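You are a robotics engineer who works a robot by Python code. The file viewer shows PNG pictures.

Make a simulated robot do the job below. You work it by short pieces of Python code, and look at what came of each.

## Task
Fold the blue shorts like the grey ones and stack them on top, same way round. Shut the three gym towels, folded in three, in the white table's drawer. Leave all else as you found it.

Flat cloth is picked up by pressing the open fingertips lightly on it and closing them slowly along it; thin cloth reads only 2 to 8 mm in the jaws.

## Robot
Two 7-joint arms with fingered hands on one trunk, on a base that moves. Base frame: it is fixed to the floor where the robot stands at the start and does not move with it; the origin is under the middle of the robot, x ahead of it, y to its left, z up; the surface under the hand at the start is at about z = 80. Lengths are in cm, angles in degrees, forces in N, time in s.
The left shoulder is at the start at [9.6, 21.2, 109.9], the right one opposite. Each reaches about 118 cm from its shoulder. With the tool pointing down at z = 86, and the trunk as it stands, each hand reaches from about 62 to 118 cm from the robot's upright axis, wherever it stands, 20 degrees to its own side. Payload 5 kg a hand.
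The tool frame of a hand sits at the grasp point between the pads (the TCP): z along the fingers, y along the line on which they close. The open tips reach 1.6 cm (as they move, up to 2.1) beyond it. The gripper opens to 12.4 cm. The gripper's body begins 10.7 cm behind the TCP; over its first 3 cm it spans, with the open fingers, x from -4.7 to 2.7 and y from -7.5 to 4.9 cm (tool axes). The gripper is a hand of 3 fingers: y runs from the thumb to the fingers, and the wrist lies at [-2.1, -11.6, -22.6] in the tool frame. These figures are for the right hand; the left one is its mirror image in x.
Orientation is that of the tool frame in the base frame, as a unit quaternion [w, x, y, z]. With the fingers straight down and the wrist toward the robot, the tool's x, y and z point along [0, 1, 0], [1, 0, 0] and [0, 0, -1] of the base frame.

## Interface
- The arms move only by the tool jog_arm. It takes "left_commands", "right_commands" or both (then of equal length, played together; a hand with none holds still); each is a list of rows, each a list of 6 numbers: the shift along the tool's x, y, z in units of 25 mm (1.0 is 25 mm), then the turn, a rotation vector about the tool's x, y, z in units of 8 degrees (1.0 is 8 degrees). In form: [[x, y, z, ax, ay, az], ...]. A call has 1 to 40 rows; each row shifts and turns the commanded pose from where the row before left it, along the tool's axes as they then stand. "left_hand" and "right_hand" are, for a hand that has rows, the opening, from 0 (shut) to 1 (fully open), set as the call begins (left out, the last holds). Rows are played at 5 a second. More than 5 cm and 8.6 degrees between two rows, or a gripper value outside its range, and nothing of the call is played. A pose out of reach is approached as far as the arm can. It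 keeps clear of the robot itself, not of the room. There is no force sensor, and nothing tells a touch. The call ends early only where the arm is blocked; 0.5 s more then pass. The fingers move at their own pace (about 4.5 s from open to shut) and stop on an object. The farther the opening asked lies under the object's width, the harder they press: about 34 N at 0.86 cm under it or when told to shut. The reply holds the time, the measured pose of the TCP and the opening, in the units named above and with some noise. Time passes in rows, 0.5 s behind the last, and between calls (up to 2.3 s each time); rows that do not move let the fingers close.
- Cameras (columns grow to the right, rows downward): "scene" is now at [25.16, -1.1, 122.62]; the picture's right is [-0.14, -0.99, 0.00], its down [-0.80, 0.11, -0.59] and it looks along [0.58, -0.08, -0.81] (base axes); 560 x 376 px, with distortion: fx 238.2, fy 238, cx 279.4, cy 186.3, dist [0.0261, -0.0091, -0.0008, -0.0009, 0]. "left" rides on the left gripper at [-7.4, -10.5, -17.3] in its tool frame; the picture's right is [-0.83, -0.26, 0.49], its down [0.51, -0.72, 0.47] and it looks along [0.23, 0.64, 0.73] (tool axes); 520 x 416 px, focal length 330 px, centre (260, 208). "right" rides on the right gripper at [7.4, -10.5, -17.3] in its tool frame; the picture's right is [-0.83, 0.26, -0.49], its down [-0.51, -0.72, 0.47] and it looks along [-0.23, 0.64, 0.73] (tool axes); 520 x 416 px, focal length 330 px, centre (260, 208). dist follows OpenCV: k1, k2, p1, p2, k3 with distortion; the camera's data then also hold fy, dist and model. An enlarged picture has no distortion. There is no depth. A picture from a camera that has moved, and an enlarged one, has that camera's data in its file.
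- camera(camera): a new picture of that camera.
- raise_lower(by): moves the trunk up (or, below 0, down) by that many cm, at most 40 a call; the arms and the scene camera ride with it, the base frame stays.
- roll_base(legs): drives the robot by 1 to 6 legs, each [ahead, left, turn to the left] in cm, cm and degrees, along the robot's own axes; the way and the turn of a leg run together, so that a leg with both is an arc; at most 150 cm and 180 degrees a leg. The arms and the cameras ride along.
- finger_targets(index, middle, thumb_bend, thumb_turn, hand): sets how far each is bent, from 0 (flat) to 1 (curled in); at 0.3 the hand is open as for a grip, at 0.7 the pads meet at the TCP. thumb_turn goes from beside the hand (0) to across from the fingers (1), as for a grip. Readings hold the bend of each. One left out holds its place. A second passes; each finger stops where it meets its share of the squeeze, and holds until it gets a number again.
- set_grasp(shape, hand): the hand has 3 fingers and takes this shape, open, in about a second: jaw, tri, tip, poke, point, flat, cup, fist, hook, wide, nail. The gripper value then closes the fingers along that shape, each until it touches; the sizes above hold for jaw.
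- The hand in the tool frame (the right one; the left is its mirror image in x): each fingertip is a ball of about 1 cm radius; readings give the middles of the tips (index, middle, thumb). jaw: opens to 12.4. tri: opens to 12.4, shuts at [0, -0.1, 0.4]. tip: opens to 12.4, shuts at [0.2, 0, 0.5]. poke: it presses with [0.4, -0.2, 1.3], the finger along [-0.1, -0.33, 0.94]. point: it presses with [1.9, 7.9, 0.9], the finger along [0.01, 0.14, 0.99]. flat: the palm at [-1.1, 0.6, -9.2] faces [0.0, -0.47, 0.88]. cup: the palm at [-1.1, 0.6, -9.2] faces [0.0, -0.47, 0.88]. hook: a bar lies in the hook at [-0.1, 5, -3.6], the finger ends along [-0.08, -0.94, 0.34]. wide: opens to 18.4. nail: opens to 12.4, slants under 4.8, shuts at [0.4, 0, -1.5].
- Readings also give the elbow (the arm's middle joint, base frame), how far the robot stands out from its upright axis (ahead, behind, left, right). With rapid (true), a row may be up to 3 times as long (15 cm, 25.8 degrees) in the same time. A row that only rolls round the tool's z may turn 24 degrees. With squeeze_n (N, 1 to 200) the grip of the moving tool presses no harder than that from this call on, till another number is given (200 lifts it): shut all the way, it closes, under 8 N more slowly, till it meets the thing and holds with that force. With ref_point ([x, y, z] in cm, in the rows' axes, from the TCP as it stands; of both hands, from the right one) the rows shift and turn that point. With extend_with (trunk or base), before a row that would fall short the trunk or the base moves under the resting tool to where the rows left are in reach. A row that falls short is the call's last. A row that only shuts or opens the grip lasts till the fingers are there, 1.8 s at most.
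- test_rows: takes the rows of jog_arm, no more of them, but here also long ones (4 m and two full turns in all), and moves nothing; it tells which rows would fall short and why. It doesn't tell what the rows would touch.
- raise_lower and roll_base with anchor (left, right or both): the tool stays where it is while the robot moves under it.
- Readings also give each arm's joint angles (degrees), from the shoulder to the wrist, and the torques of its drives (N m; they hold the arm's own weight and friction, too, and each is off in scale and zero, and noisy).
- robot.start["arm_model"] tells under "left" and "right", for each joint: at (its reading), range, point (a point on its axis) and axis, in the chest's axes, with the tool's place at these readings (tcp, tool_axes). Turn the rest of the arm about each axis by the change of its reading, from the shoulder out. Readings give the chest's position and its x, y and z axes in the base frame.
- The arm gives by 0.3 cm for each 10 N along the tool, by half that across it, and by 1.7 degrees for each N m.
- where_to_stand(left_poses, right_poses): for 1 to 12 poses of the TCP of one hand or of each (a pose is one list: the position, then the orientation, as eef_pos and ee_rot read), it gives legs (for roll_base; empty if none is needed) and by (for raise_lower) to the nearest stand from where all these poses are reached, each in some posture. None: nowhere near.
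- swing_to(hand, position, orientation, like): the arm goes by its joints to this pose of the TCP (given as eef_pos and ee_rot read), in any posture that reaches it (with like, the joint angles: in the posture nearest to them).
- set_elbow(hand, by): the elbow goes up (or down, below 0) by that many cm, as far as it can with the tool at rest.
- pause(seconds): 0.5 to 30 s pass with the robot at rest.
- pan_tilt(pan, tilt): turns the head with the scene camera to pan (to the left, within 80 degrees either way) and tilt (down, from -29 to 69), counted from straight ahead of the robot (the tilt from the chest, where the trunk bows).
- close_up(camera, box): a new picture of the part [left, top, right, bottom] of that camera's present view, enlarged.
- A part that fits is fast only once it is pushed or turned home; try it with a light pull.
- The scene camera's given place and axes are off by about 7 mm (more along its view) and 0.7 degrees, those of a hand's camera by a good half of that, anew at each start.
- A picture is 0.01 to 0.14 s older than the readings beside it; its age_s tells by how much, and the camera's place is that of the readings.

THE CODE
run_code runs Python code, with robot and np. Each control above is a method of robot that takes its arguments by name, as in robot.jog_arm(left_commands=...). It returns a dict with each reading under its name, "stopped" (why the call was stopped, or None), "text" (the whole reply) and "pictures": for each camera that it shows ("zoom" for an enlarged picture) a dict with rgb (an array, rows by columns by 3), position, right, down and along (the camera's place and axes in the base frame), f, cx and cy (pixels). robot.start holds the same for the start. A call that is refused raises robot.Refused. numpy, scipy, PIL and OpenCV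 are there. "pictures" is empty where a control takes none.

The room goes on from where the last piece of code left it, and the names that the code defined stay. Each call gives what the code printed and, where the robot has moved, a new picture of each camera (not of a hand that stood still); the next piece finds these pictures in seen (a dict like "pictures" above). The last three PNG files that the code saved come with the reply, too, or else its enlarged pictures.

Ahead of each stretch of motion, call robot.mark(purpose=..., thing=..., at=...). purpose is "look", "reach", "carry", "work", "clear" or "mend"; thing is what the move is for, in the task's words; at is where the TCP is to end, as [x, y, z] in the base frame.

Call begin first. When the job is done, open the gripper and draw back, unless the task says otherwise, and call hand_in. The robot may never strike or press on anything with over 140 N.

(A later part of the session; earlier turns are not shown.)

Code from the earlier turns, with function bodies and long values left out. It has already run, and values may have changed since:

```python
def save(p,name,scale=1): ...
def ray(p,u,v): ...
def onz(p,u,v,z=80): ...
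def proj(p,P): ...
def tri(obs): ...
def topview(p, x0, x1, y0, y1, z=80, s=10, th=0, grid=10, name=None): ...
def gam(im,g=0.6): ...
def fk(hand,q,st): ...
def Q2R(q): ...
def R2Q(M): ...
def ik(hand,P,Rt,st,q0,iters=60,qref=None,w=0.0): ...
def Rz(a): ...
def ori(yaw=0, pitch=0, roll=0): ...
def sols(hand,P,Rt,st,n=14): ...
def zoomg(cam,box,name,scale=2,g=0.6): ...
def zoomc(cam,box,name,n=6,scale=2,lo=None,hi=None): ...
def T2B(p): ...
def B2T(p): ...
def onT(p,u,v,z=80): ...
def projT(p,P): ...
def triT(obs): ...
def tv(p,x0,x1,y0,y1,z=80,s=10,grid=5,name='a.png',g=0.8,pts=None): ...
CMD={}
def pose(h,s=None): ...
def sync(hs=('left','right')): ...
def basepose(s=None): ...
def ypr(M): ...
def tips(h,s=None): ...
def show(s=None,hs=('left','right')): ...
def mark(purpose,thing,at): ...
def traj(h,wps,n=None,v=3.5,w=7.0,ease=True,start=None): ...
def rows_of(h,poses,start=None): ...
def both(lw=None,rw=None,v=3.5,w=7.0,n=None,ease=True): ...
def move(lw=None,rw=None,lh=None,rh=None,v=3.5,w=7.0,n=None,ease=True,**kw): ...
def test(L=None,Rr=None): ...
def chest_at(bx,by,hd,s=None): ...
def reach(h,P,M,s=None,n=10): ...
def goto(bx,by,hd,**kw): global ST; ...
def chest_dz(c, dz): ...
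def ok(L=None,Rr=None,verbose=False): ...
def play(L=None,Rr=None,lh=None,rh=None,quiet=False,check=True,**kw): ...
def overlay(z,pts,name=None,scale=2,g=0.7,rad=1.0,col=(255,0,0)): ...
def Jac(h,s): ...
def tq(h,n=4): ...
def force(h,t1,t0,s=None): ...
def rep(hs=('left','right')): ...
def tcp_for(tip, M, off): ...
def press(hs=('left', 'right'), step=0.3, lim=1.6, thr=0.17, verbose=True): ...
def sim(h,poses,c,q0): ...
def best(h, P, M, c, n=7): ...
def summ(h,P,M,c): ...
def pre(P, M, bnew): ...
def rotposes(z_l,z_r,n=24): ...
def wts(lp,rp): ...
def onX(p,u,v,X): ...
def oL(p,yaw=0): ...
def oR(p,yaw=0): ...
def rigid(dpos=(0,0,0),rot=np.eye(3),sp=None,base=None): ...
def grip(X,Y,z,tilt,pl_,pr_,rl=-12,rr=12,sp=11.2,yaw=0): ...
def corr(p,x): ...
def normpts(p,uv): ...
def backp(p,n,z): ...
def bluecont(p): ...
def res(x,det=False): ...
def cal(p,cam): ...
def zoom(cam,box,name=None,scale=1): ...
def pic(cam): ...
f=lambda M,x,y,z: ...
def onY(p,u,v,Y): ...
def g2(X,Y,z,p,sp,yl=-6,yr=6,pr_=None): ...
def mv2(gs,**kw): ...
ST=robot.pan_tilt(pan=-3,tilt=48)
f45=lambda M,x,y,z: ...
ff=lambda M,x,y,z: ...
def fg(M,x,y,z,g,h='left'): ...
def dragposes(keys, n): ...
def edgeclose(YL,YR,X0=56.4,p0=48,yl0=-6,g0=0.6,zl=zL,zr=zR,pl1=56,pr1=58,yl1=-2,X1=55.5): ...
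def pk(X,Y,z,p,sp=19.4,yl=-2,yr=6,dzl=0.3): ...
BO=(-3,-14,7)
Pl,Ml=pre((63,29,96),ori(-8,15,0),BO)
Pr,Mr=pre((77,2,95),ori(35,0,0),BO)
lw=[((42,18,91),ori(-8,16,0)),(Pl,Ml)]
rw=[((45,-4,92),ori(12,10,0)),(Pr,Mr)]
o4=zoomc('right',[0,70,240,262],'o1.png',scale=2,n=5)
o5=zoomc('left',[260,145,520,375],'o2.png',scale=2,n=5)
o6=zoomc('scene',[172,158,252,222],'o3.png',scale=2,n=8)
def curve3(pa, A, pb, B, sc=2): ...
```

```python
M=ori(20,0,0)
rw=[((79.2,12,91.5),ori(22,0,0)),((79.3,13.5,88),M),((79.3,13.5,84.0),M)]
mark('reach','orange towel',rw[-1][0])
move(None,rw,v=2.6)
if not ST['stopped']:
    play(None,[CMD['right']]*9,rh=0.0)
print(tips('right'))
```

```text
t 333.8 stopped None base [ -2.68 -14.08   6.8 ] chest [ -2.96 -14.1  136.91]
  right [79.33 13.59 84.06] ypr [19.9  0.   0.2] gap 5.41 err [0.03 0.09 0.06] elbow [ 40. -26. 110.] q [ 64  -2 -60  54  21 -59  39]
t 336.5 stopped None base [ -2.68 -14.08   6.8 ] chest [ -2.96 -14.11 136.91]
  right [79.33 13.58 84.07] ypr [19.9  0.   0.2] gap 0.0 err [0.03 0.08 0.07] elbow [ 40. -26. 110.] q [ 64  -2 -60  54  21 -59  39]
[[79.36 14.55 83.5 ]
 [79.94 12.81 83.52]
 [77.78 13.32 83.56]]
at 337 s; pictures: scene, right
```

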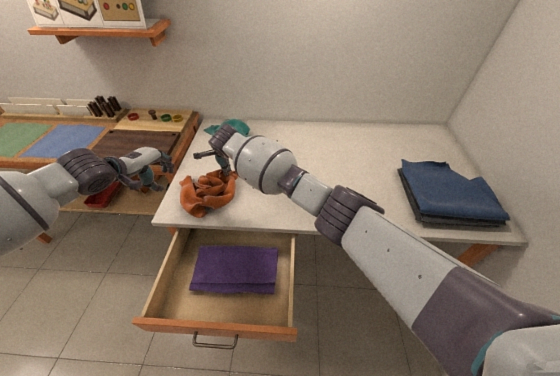

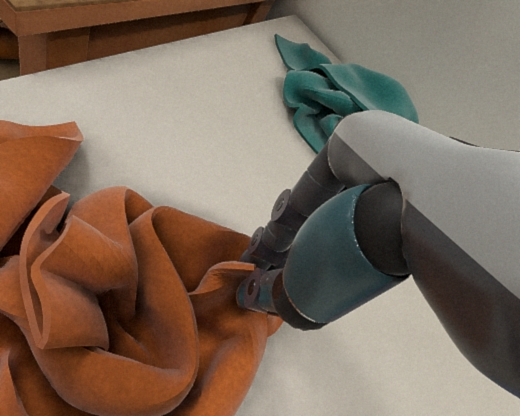

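```python
rw=[((79,10,97),ori(20,3,0)),((77,-2,118),ori(16,14,0)),((74,-17,134),ori(12,22,0))]
lw=[((62,26,99),ori(-12,10,-25)),((60,20,103),ori(-15,5,-55))]
L,Rr=both(lw,rw,v=3.6)
for h,s in (('left',L),('right',Rr)):
    o=sim(h,s,ST,ST[h+'_joint angles']);print([x[0].round() for x in o[::5]],o[-1][0].round(),o[-1][2][3:].round())
mark('carry','orange towel',rw[-1][0])
play(L,Rr)
```

```text
[array([ 52.,  67., -57., 107.,  42., -36.,  36.]), array([ 57.,  68., -60., 102.,  74., -31.,  16.]), array([ 55.,  67., -56.,  96., 107., -36.,  -5.]), array([ 52.,  63., -51.,  91., 125., -45., -12.])] [ 51.  61. -50.  89. 131. -48. -12.] [[ 10.  50. 119.]
 [ 24.  50. 116.]
 [ 53.  42. 113.]
 [ 55.  38. 111.]]
[array([ 64.,  -1., -59.,  55.,  21., -60.,  39.]), array([ 67.,   7., -56.,  75.,  23., -73.,  40.]), array([ 70.,  17., -51.,  95.,  24., -83.,  43.]), array([ 74.,  27., -43., 108.,  29., -90.,  42.])] [ 75.  33. -38. 112.  33. -92.  41.] [[ 43. -54. 122.]
 [ 49. -45. 131.]
 [ 56. -23. 151.]
 [ 60. -22. 148.]]
t 341.0 stopped None base [ -2.68 -14.08   6.8 ] chest [ -2.96 -14.12 136.92]
  left [ 60.05  20.01 102.94] ypr [-14.9   5.1 -54.9] gap 4.96 err [ 0.05  0.01 -0.06] elbow [ 10.  50. 118.] q [ 50  61 -49  89 131 -48 -12]
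  right [ 73.96 -16.98 134.05] ypr [12.3 22.   0.1] gap 0.0 err [-0.04  0.02  0.05] elbow [ 43. -54. 122.] q [ 75  33 -38 112  33 -92  41]
at 341 s; pictures: scene, right, left
```

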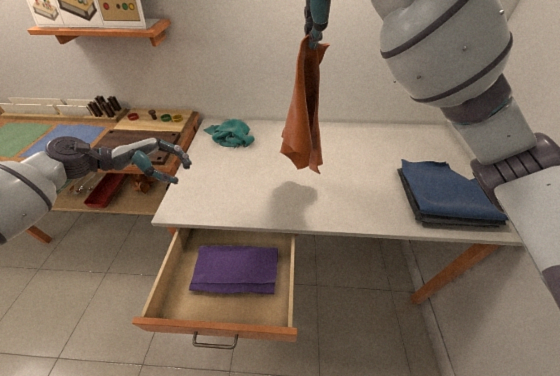

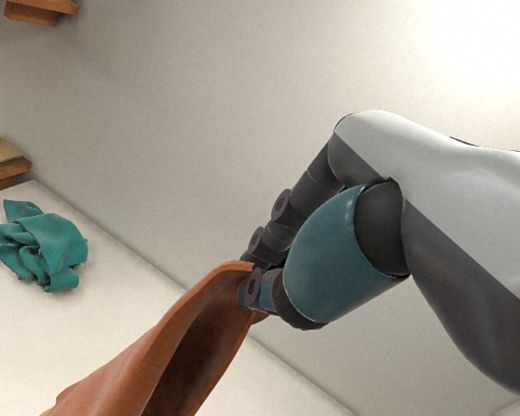

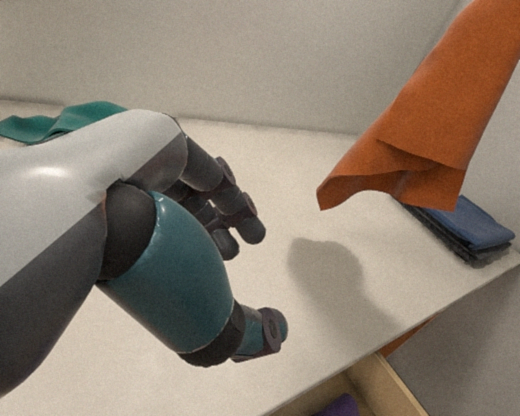

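```python
h1=zoomc('scene',[255,25,355,185],'o1.png',scale=2,n=6)
h2=zoomc('left',[290,20,520,230],'o2.png',scale=2,n=4)
h3=zoomc('right',[30,240,300,416],'o3.png',scale=2,n=4)
```

```text
at 345 s; pictures: o1.png, o2.png, o3.png
```

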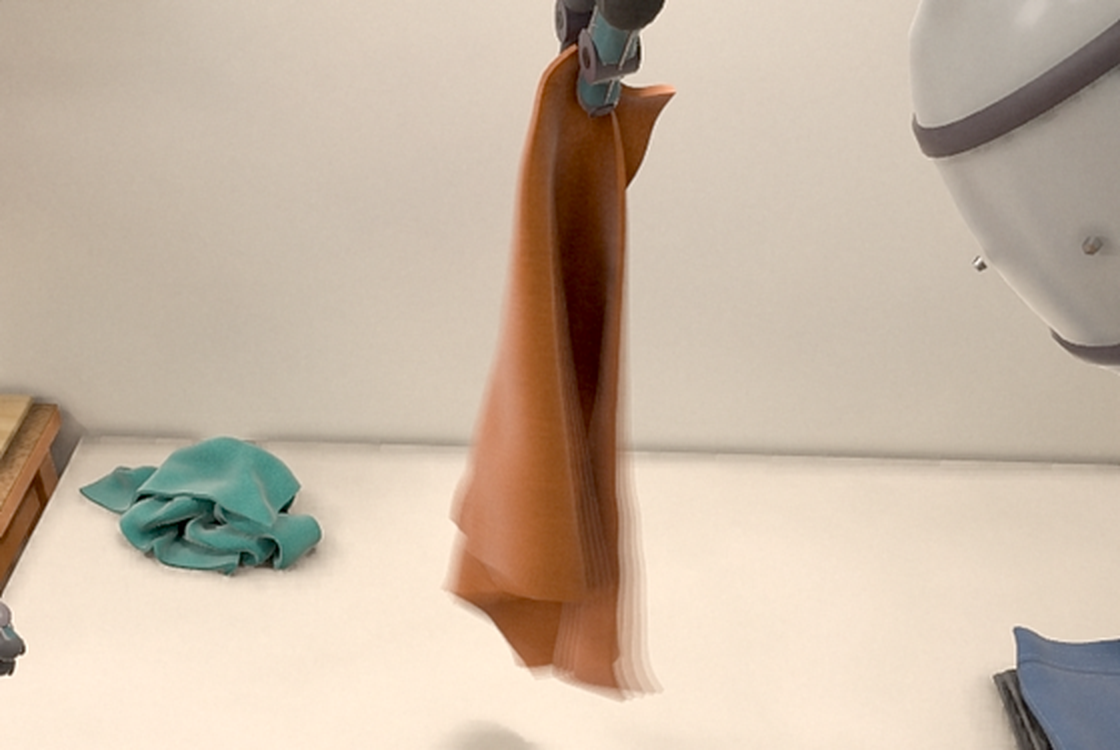

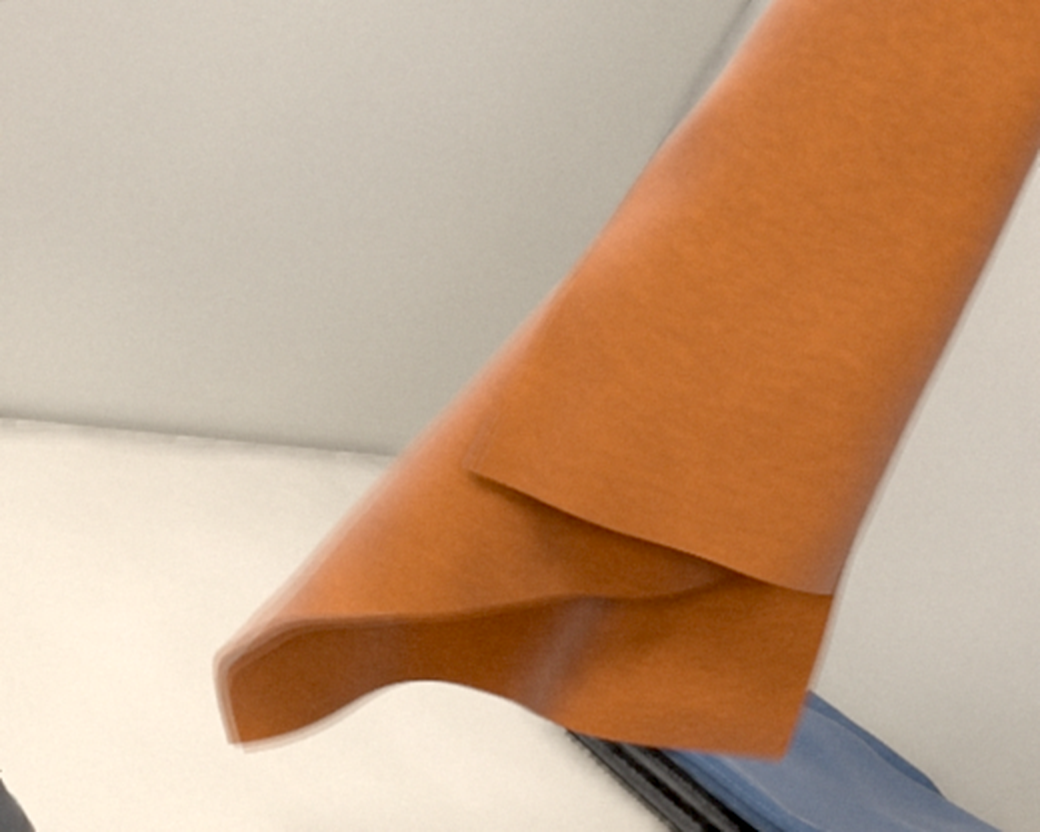

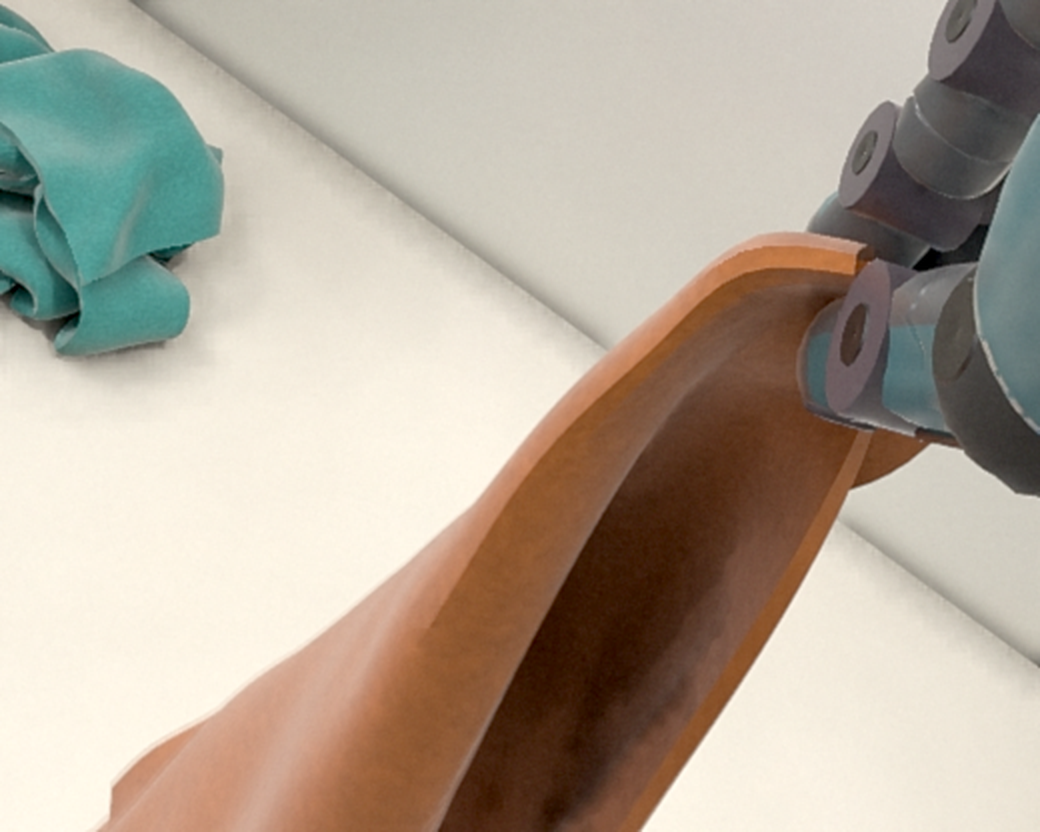

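```python
h1=zoomc('scene',[265,90,345,180],'o1.png',scale=2,n=2)
h2=zoomc('left',[300,80,480,224],'o2.png',scale=2,n=2)
```

```text
at 347 s; pictures: o1.png, o2.png
```

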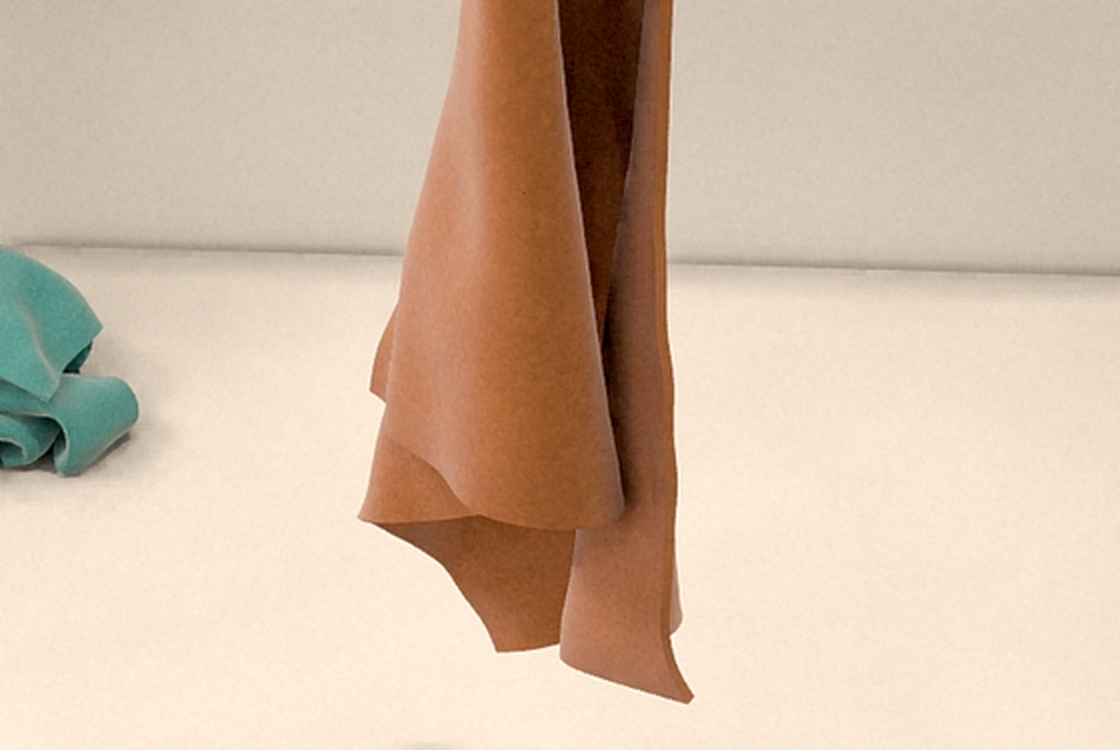

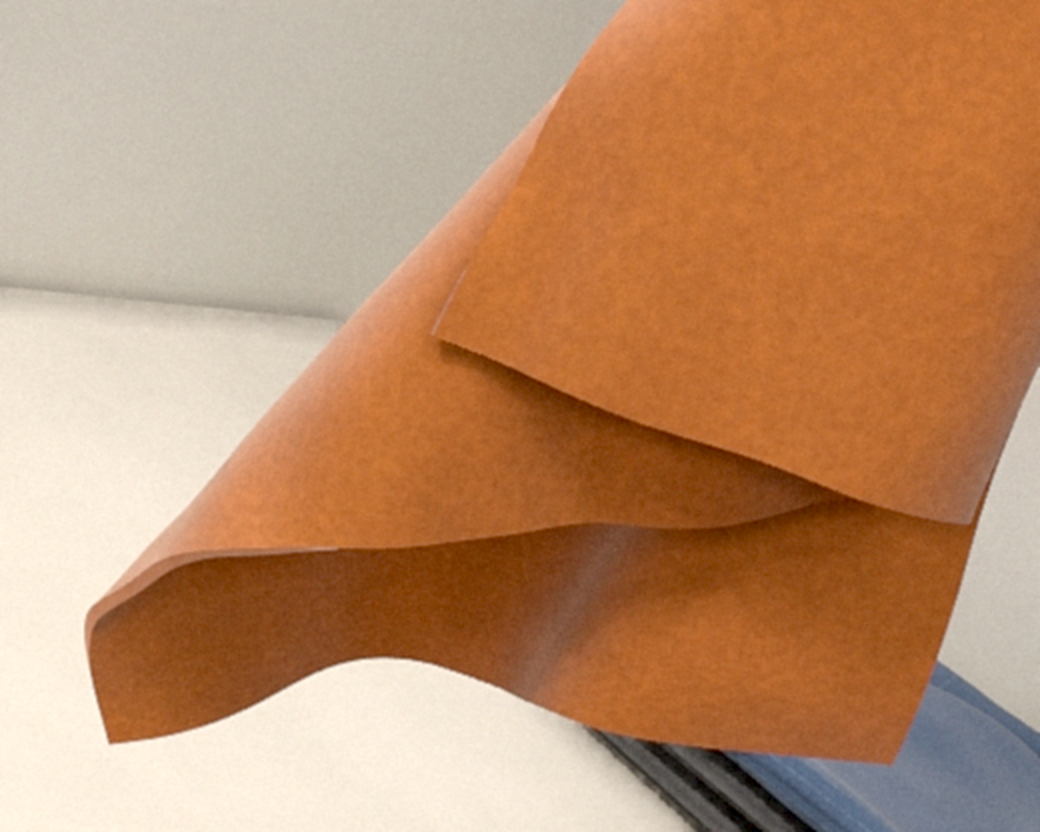

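```python
for nm,a,b in [('D',(371,391),(433,335)),('C',(497,652),(109,743)),('B',(690,702),(892,764)),('fold front',(585,529),(972,523)),('bend',(360,517),(170,557))]:
    print(nm,triT([(h1,a[0]/2,a[1]/2),(h2,b[0]/2,b[1]/2)]))
curve3(h2,[(433,335),(520,377),(650,425),(800,472),(900,512)],h1,[(371,391),(385,402),(392,437),(440,475),(470,510),(520,526),(585,529),(622,515)])
print(onT(h2,565/2,88/2,110), tips('right').mean(0))
```

```text
D (array([ 75.05,  -9.99, 105.37]), array([0.05, 0.05]))
C (array([ 80.06, -15.76,  86.82]), array([0.12, 0.12]))
B (array([ 63.42, -22.45, 100.21]), array([0.07, 0.07]))
fold front (array([ 64.83, -18.05, 107.18]), array([0.06, 0.06]))
bend (array([77.82, -9.35, 96.58]), array([0.02, 0.02]))
(433, 335) -> [371. 391.] [ 75.1 -10.  105.4] 0.05
(520, 377) -> [388. 416.] [ 72.9 -10.8 105.7] 0.01
(650, 425) -> [409. 450.] [ 70.  -11.7 106.3] 0.02
(800, 472) -> [449. 485.] [ 67.1 -13.2 107.1] 0.01
(900, 512) -> [485. 515.] [ 65.2 -14.5 107.3] 0.0
[ 81.65 -20.3  110.  ] [ 73.85 -16.96 133.44]
at 347 s; pictures: none, as the robot has not moved
```

```python
rw=[((66,-15.5,131.5),ori(46,16,0)),((65,-16,127),ori(52,14,0)),((72.5,-25,115),ori(50,10,0)),((81,-35,102.5),ori(40,10,0)),((87.5,-42,92),ori(22,14,0))]
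lw=[((58,14,100),ori(-12,8,-25)),((57,6,97),ori(-10,5,0))]
Rr=traj('right',rw,v=2.4,w=5);L=traj('left',lw,n=len(Rr))
for h,s in (('left',L),('right',Rr)):
    o=sim(h,s,ST,ST[h+'_joint angles']);print([x[0].round() for x in o[::6]],o[-1][0].round(),o[-1][2][3:].round(),max(x[1] for x in o))
print(len(Rr),ok(L,Rr,True))
```

```text
[array([ 50.,  61., -49.,  89., 131., -48., -12.]), array([ 52.,  64., -53.,  96., 121., -41.,  -6.]), array([ 57.,  66., -60., 105., 100., -34.,   9.]), array([ 60.,  66., -64., 113.,  70., -35.,  32.]), array([ 60.,  61., -65., 118.,  48., -48.,  47.]), array([ 61.,  54., -68., 122.,  34., -63.,  53.])] [ 61.  53. -68. 122.  33. -66.  54.] [[ 17.  46. 118.]
 [ 28.  36. 117.]
 [ 44.  10. 118.]
 [ 48.  10. 114.]] 0.025243297247778643
[array([ 75.,  33., -38., 113.,  33., -92.,  41.]), array([ 73.,  36., -33., 116.,  53., -86.,  26.]), array([ 64.,  40., -32., 114.,  67., -79.,   7.]), array([ 57.,  44., -31., 102.,  68., -71.,  -6.]), array([ 52.,  44., -30.,  89.,  66., -62., -13.]), array([ 48.,  41., -29.,  78.,  55., -48.,  -7.])] [ 47.  40. -28.  75.  53. -46.  -6.] [[ 30. -61. 108.]
 [ 44. -59. 108.]
 [ 73. -50. 111.]
 [ 77. -49. 108.]] 0.023621057241355405
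every row is in reach
34 True
at 347 s; pictures: scene
```

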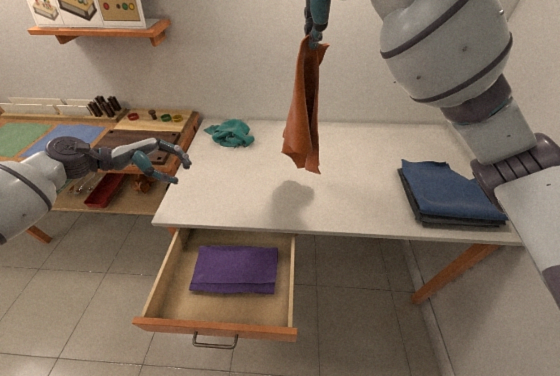

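```python
mark('work','orange towel',rw[-1][0])
play(L,Rr)
zs=zoomc('scene',[270,140,420,240],'zs.png',scale=2,n=3)
```

```text
t 354.3 stopped None base [ -2.68 -14.08   6.8 ] chest [ -2.94 -14.09 136.89]
  left [56.99  6.01 96.94] ypr [-10.1   5.3   0.1] gap 4.96 err [-0.01  0.01 -0.06] elbow [ 17.  46. 118.] q [ 62  53 -69 122  32 -65  54]
  right [ 87.55 -41.92  92.04] ypr [22.  13.8 -0.1] gap 0.0 err [0.05 0.08 0.04] elbow [ 30. -61. 108.] q [ 47  40 -27  75  52 -47  -6]
at 354 s; pictures: scene, right, left, zs.png
```

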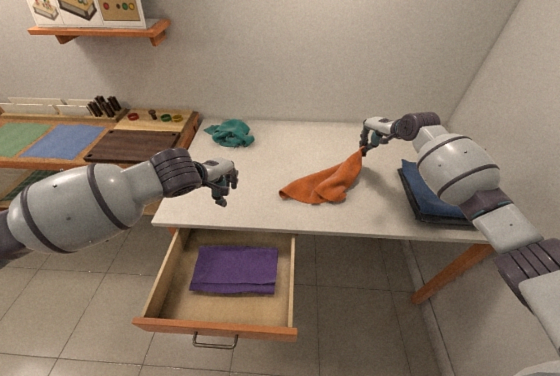

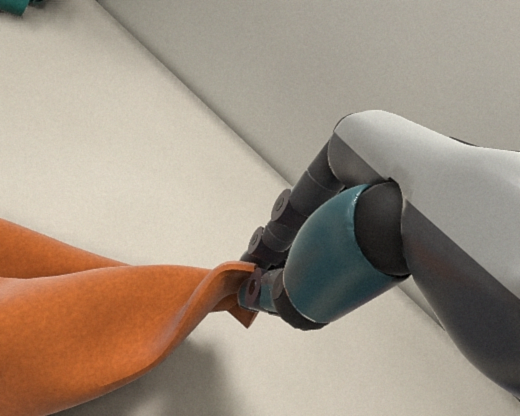

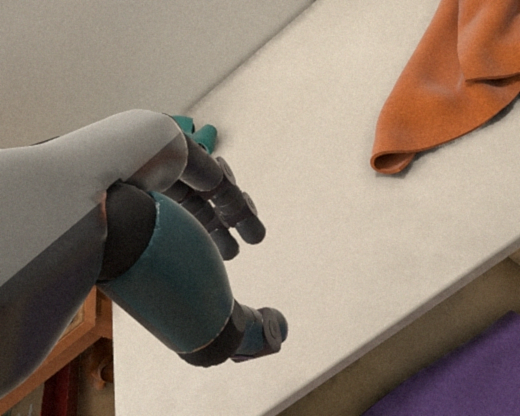

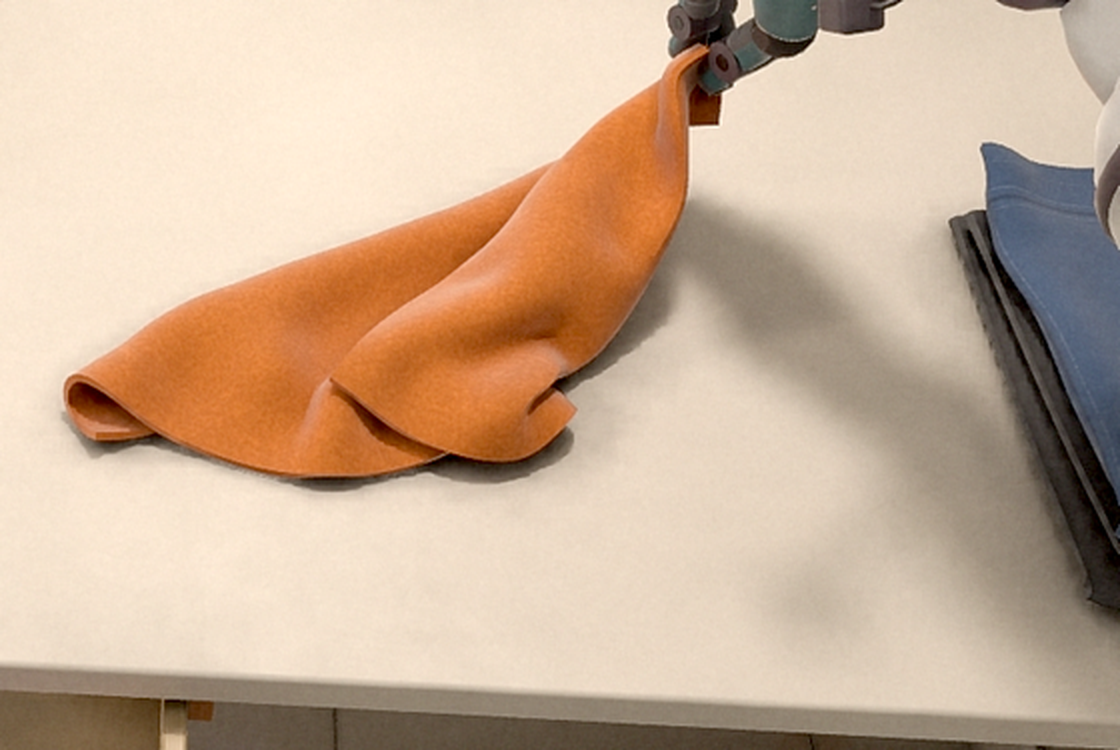

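```python
h1=zoomc('scene',[275,165,355,219],'o1.png',scale=2,n=5)
h2=zoomc('left',[360,0,520,190],'o2.png',scale=2,n=4)
```

```text
at 354 s; pictures: o1.png, o2.png
```

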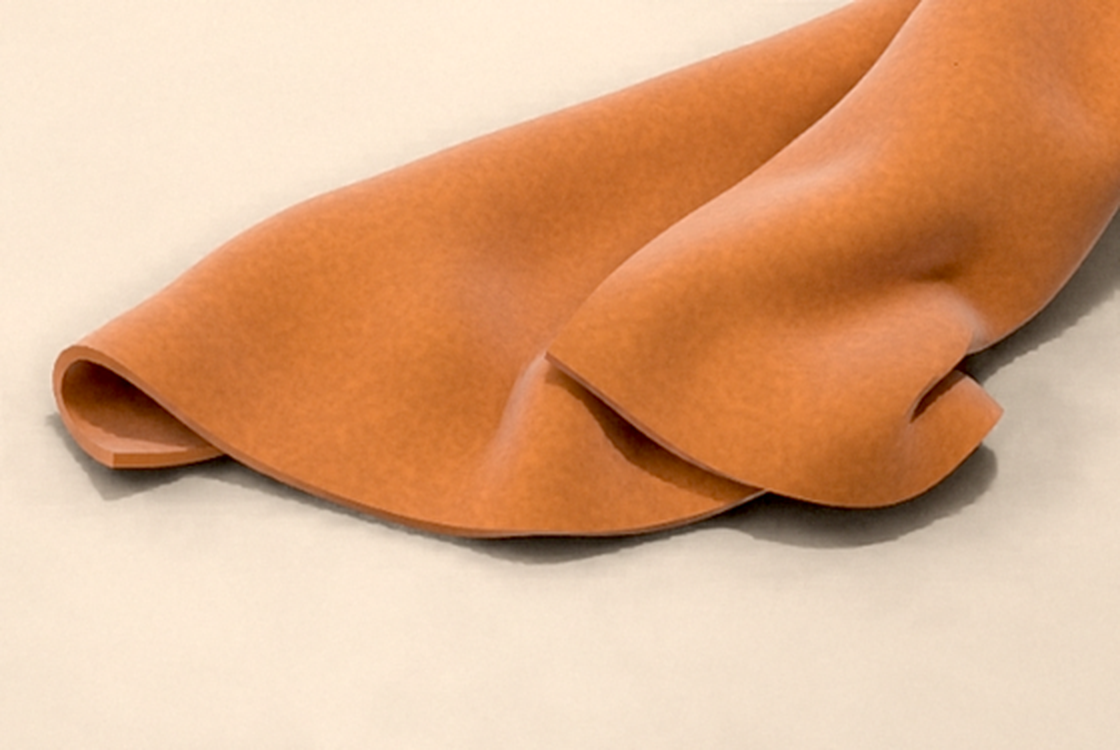

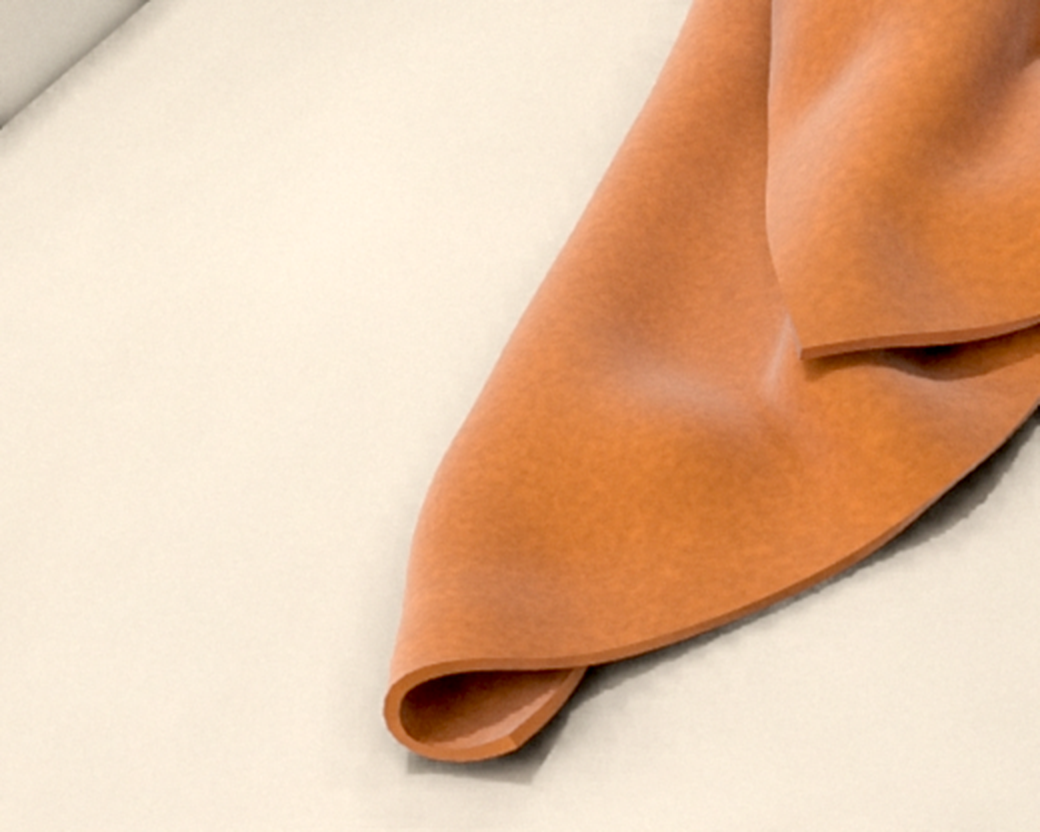

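```python
print('D',triT([(h1,546/2,355/2),(h2,802/2,352/2)]))
print('C',triT([(h1,113/2,458/2),(h2,514/2,742/2)]))
print('loop top',triT([(h1,75/2,347/2),(h2,400/2,675/2)]))
print('short edge');curve3(h2,[(785,305),(767,230),(768,120),(771,10)],h1,[(546,352),(580,305),(630,258),(690,215),(770,165),(850,95),(918,2)])
print('long edge');curve3(h2,[(860,345),(930,337),(1030,318)],h1,[(546,355),(600,397),(660,442),(720,476),(800,498),(880,507)])
print('under edge');curve3(h2,[(560,660),(700,625),(850,555),(960,480),(1030,410)],h1,[(75,347),(130,372),(220,448),(330,495),(450,532),(560,535),(680,520),(760,492)])
print('B',onT(h1,1003/2,410/2,81.5).round(1))
```

```text
D (array([ 71.58, -22.3 ,  83.39]), array([0.2, 0.2]))
C (array([ 68.84, -10.38,  81.39]), array([0.13, 0.13]))
loop top (array([70.97, -9.19, 83.73]), array([0.22, 0.22]))
short edge
(785, 305) -> [591. 295.] [ 73.8 -23.7  83.2] 0.0
(767, 230) -> [676. 225.] [ 77.4 -26.4  82.4] 0.01
(768, 120) -> [809. 131.] [ 82.1 -30.8  81.8] 0.01
(771, 10) -> [887.  44.] [ 84.2 -33.   83.5] 0.02
long edge
(860, 345) -> [564. 369.] [ 70.3 -22.7  83.9] 0.01
(930, 337) -> [611. 405.] [ 69.6 -24.   83.3] 0.01
(1030, 318) -> [669. 447.] [ 68.4 -25.5  83.1] 0.0
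under edge
(560, 660) -> [183. 417.] [ 69.  -12.3  82.9] 0.01
(700, 625) -> [272. 470.] [ 67.  -14.8  83.2] 0.0
(850, 555) -> [330. 495.] [ 63.8 -16.2  86.1] 0.01
(960, 480) -> [317. 489.] [ 60.6 -15.7  90.3] 0.0
(1030, 410) -> [265. 467.] [ 58.1 -14.4  94.1] 0.01
B [ 71.5 -35.3  81.5]
at 354 s; pictures: none, as the robot has not moved
```

```python
rw=[((85,-35,110),ori(35,14,0)),((82,-25,129),ori(62,12,0)),((79,-22,130.5),ori(74,10,0)),((71,-21,121.5),ori(74,8,0))]
lw=[((60,5,98),ori(-10,3,-30)),((64,1,98),ori(-10,0,-62))]
Rr=traj('right',rw,v=3.0,w=6);L=traj('left',lw,n=len(Rr))
for h,s in (('left',L),('right',Rr)):
    o=sim(h,s,ST,ST[h+'_joint angles']);print([x[0].round() for x in o[::6]],o[-1][0].round(),o[-1][2][3:].round(),max(x[1] for x in o))
mark('mend','orange towel',rw[-1][0])
play(L,Rr)
h1=zoomc('scene',[250,50,400,210],'o1.png',scale=2,n=2)
```

```text
[array([ 62.,  53., -68., 122.,  33., -65.,  54.]), array([ 61.,  55., -65., 116.,  49., -50.,  50.]), array([ 59.,  55., -64., 107.,  75., -36.,  37.]), array([ 53.,  50., -58.,  97., 104., -33.,  17.])] [ 50.  47. -54.  93. 112. -35.  11.] [[ 16.  43. 111.]
 [ 30.  38. 108.]
 [ 56.  24. 107.]
 [ 59.  19. 105.]] 0.021459905767596994
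[array([ 47.,  40., -27.,  76.,  52., -47.,  -6.]), array([ 55.,  42., -28.,  85.,  60., -60.,  -9.]), array([ 73.,  37., -30.,  81.,  75., -78., -21.]), array([ 77.,  33., -31.,  84.,  85., -90., -29.])] [ 68.  37. -31.  95.  84. -86. -26.] [[ 39. -58. 118.]
 [ 51. -52. 125.]
 [ 69. -36. 142.]
 [ 70. -32. 138.]] 0.018604353630367113
t 359.4 stopped None base [ -2.67 -14.07   6.8 ] chest [ -2.97 -14.09 136.89]
  left [63.89  1.04 97.94] ypr [-10.1   0.1 -61.7] gap 4.96 err [-0.11  0.04 -0.06] elbow [ 16.  43. 111.] q [ 50  47 -54  93 112 -35  11]
  right [ 71.03 -21.   121.47] ypr [73.9  8.   0. ] gap 0.0 err [ 0.03  0.   -0.03] elbow [ 39. -58. 118.] q [ 68  37 -32  95  84 -86 -26]
at 360 s; pictures: scene, right, left, o1.png
```

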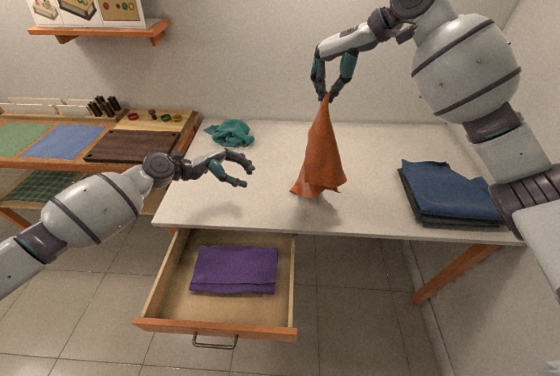

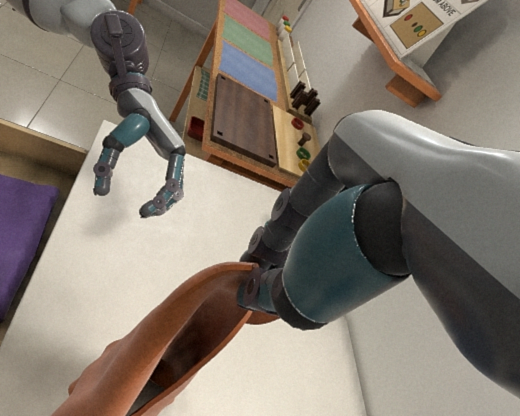

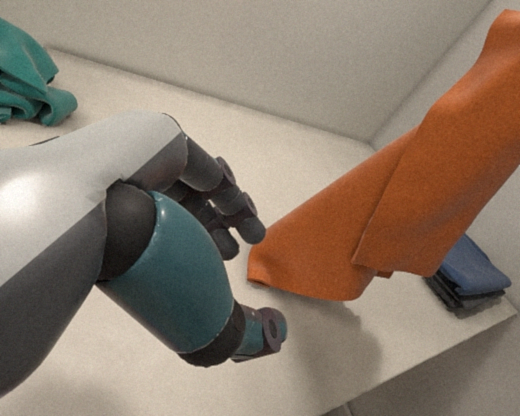

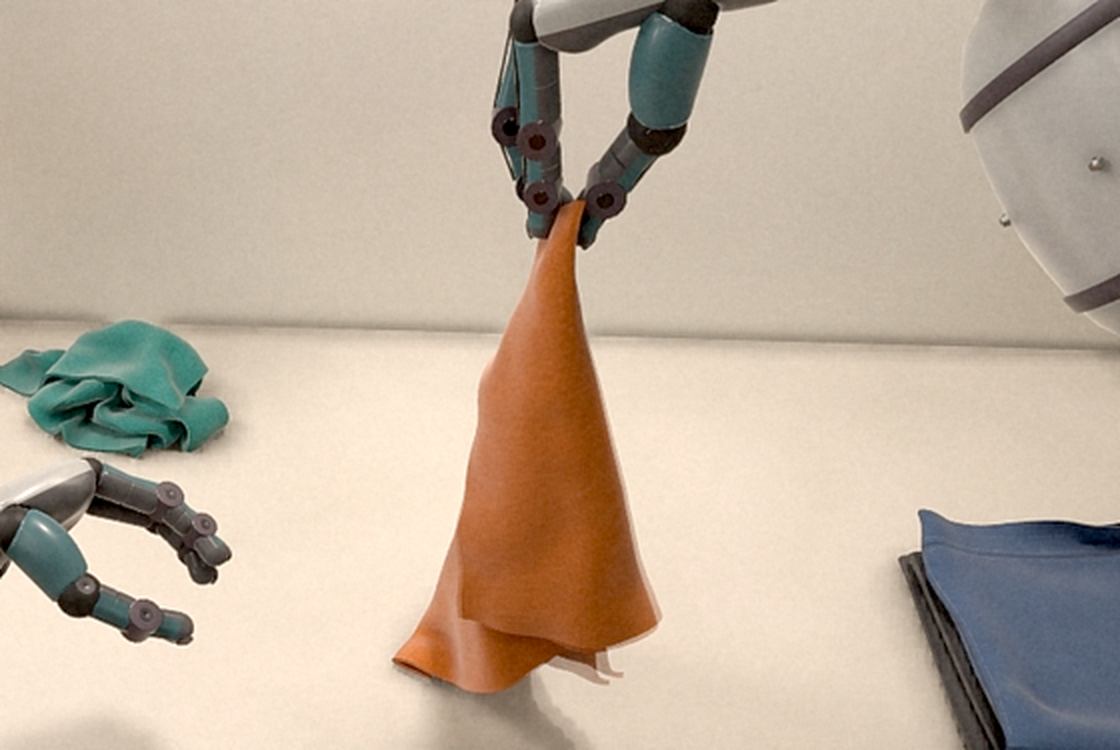

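```python
h1=zoomc('scene',[280,140,370,205],'o1.png',scale=2,n=3)
h2=zoomc('left',[240,140,460,316],'o2.png',scale=2,n=3)
h3=zoomc('right',[20,280,190,416],'o3.png',scale=2,n=2)
```

```text
at 361 s; pictures: o1.png, o2.png, o3.png
```

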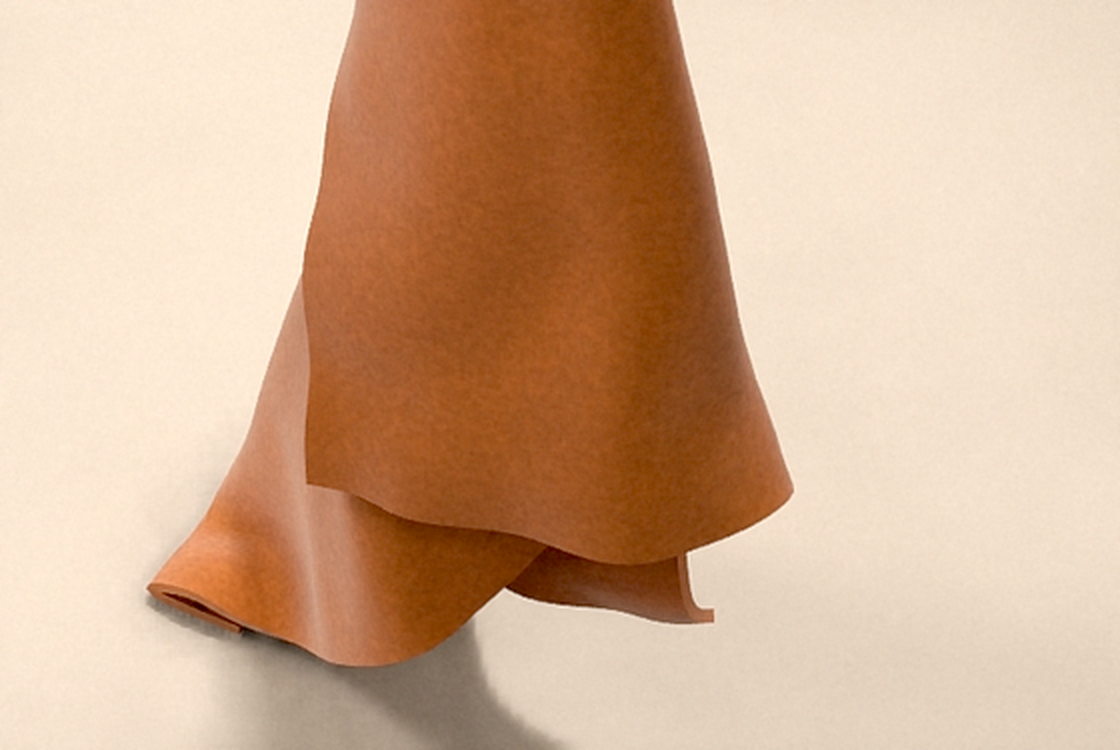

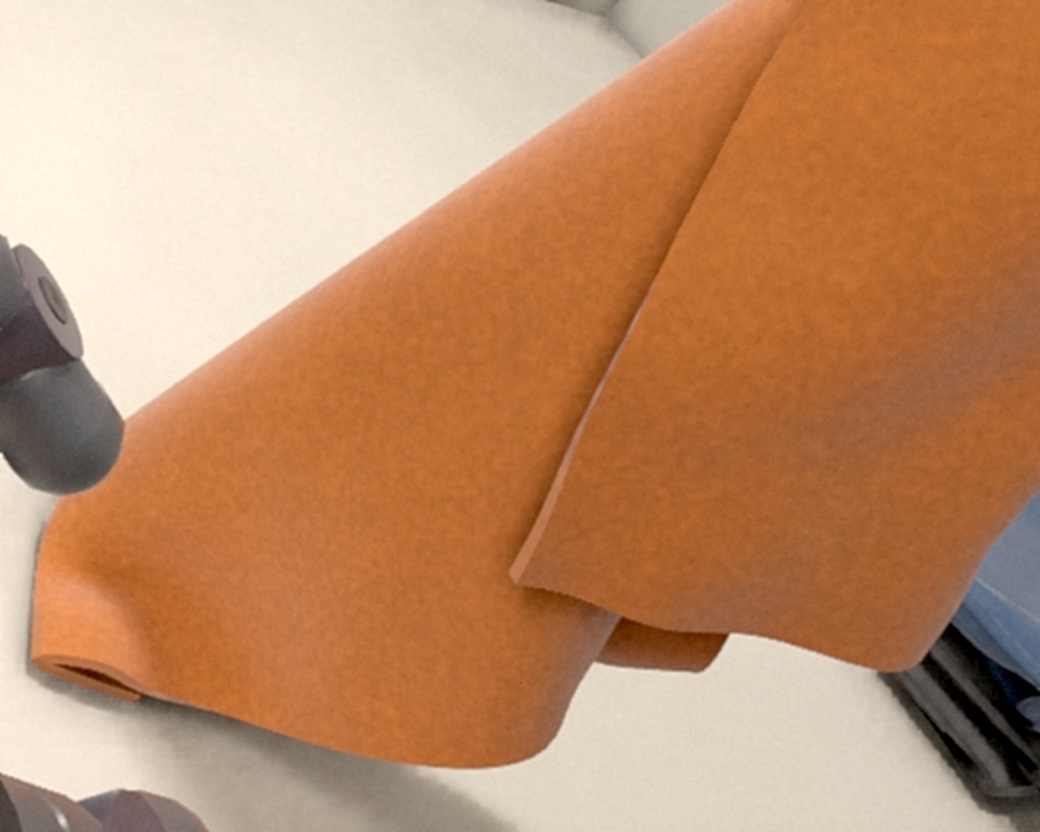

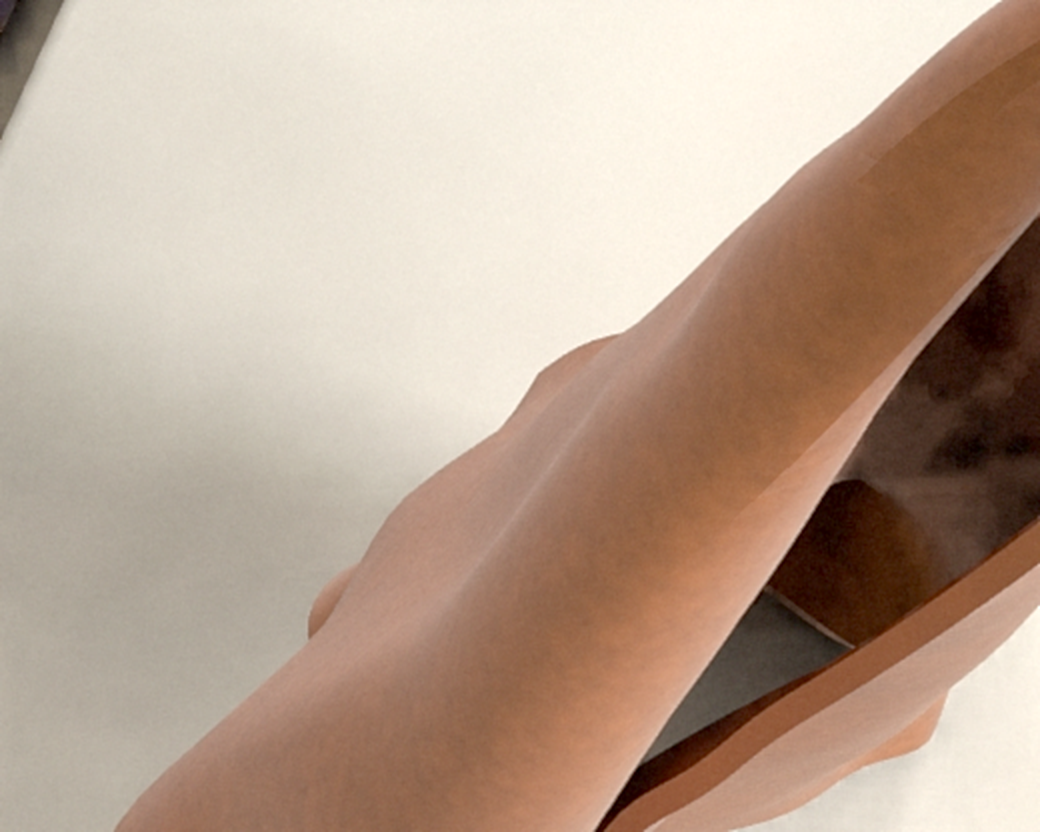

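```python
print('D',triT([(h1,307/2,484/2),(h2,517/2,582/2)]))
print('short edge');curve3(h2,[(545,515),(580,430),(630,330),(700,190),(780,40)],h1,[(307,484),(305,440),(310,370),(303,275),(320,180),(335,80),(355,0)])
print('long edge');curve3(h2,[(570,595),(620,615),(700,632),(800,645),(900,670)],h1,[(307,484),(350,492),(410,518),(500,532),(560,550),(640,565),(720,542),(793,492)])
print('ripple');curve3(h2,[(140,695),(250,725),(380,762),(480,768),(545,745),(575,695),(615,625)],h1,[(200,608),(245,628),(310,653),(360,667),(420,660),(470,622),(510,585),(545,550)])
print('C',triT([(h1,242/2,631/2),(h2,137/2,699/2)]))
```

```text
D (array([ 67.07, -17.51,  92.67]), array([0.13, 0.13]))
short edge
(545, 515) -> [307. 418.] [ 67.8 -17.4  94.5] 0.0
(580, 430) -> [308. 349.] [ 68.7 -17.3  96.5] 0.03
(630, 330) -> [305. 263.] [ 69.5 -17.1  99.1] 0.01
(700, 190) -> [324. 151.] [ 70.9 -17.4 102.2] 0.0
(780, 40) -> [347.  32.] [ 72.2 -17.9 105.4] 0.02
long edge
(570, 595) -> [673. 556.] [ 70.  -29.6  86.6] 0.0
(620, 615) -> [361. 497.] [ 65.5 -19.   93.7] 0.0
(700, 632) -> [364. 498.] [ 64.  -18.9  95.2] 0.01
(800, 645) -> [664. 558.] [ 64.4 -27.8  92.7] 0.0
(900, 670) -> [361. 497.] [ 61.  -18.5  98.5] 0.0
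ripple
(140, 695) -> [378. 665.] [ 74.2 -21.1  75.5] 0.01
(250, 725) -> [374. 665.] [ 70.5 -20.6  80. ] 0.01
(380, 762) -> [213. 614.] [ 65.2 -14.9  88.6] 0.0
(480, 768) -> [402. 662.] [ 65.2 -20.8  86.5] 0.01
(545, 745) -> [444. 642.] [ 64.9 -21.9  87.9] 0.02
(575, 695) -> [489. 605.] [ 65.8 -23.3  88.7] 0.01
(615, 625) -> [545. 550.] [ 67.  -24.9  90. ] 0.04
C (array([ 71.48, -16.08,  80.56]), array([0.13, 0.13]))
at 361 s; pictures: none, as the robot has not moved
```

```python
rw=[((65,-20.5,119),ori(74,8,0)),((58,-20,116.5),ori(74,8,0))]
lw=[((56,0,95),ori(-8,0,-62))]
Rr=traj('right',rw,v=1.8,w=6);L=traj('left',lw,n=len(Rr))
mark('mend','orange towel',rw[-1][0])
play(L,Rr)
h1=zoomc('scene',[260,130,390,240],'o1.png',scale=2,n=1)
h2=zoomc('left',[220,100,520,340],'o2.png',scale=2,n=1)
```

```text
t 363.7 stopped None base [ -2.68 -14.08   6.8 ] chest [ -2.93 -14.08 136.89]
  left [55.95 -0.02 94.89] ypr [ -8.3   0.3 -62.1] gap 4.96 err [-0.05 -0.02 -0.11] elbow [ 11.  46. 111.] q [ 43  53 -56 104 109 -25  13]
  right [ 58.02 -19.93 116.54] ypr [73.9  8.   0. ] gap 0.0 err [0.02 0.07 0.04] elbow [ 32. -63. 113.] q [ 55  44 -29 117  82 -81 -15]
at 364 s; pictures: scene, right, left, o1.png, o2.png
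```

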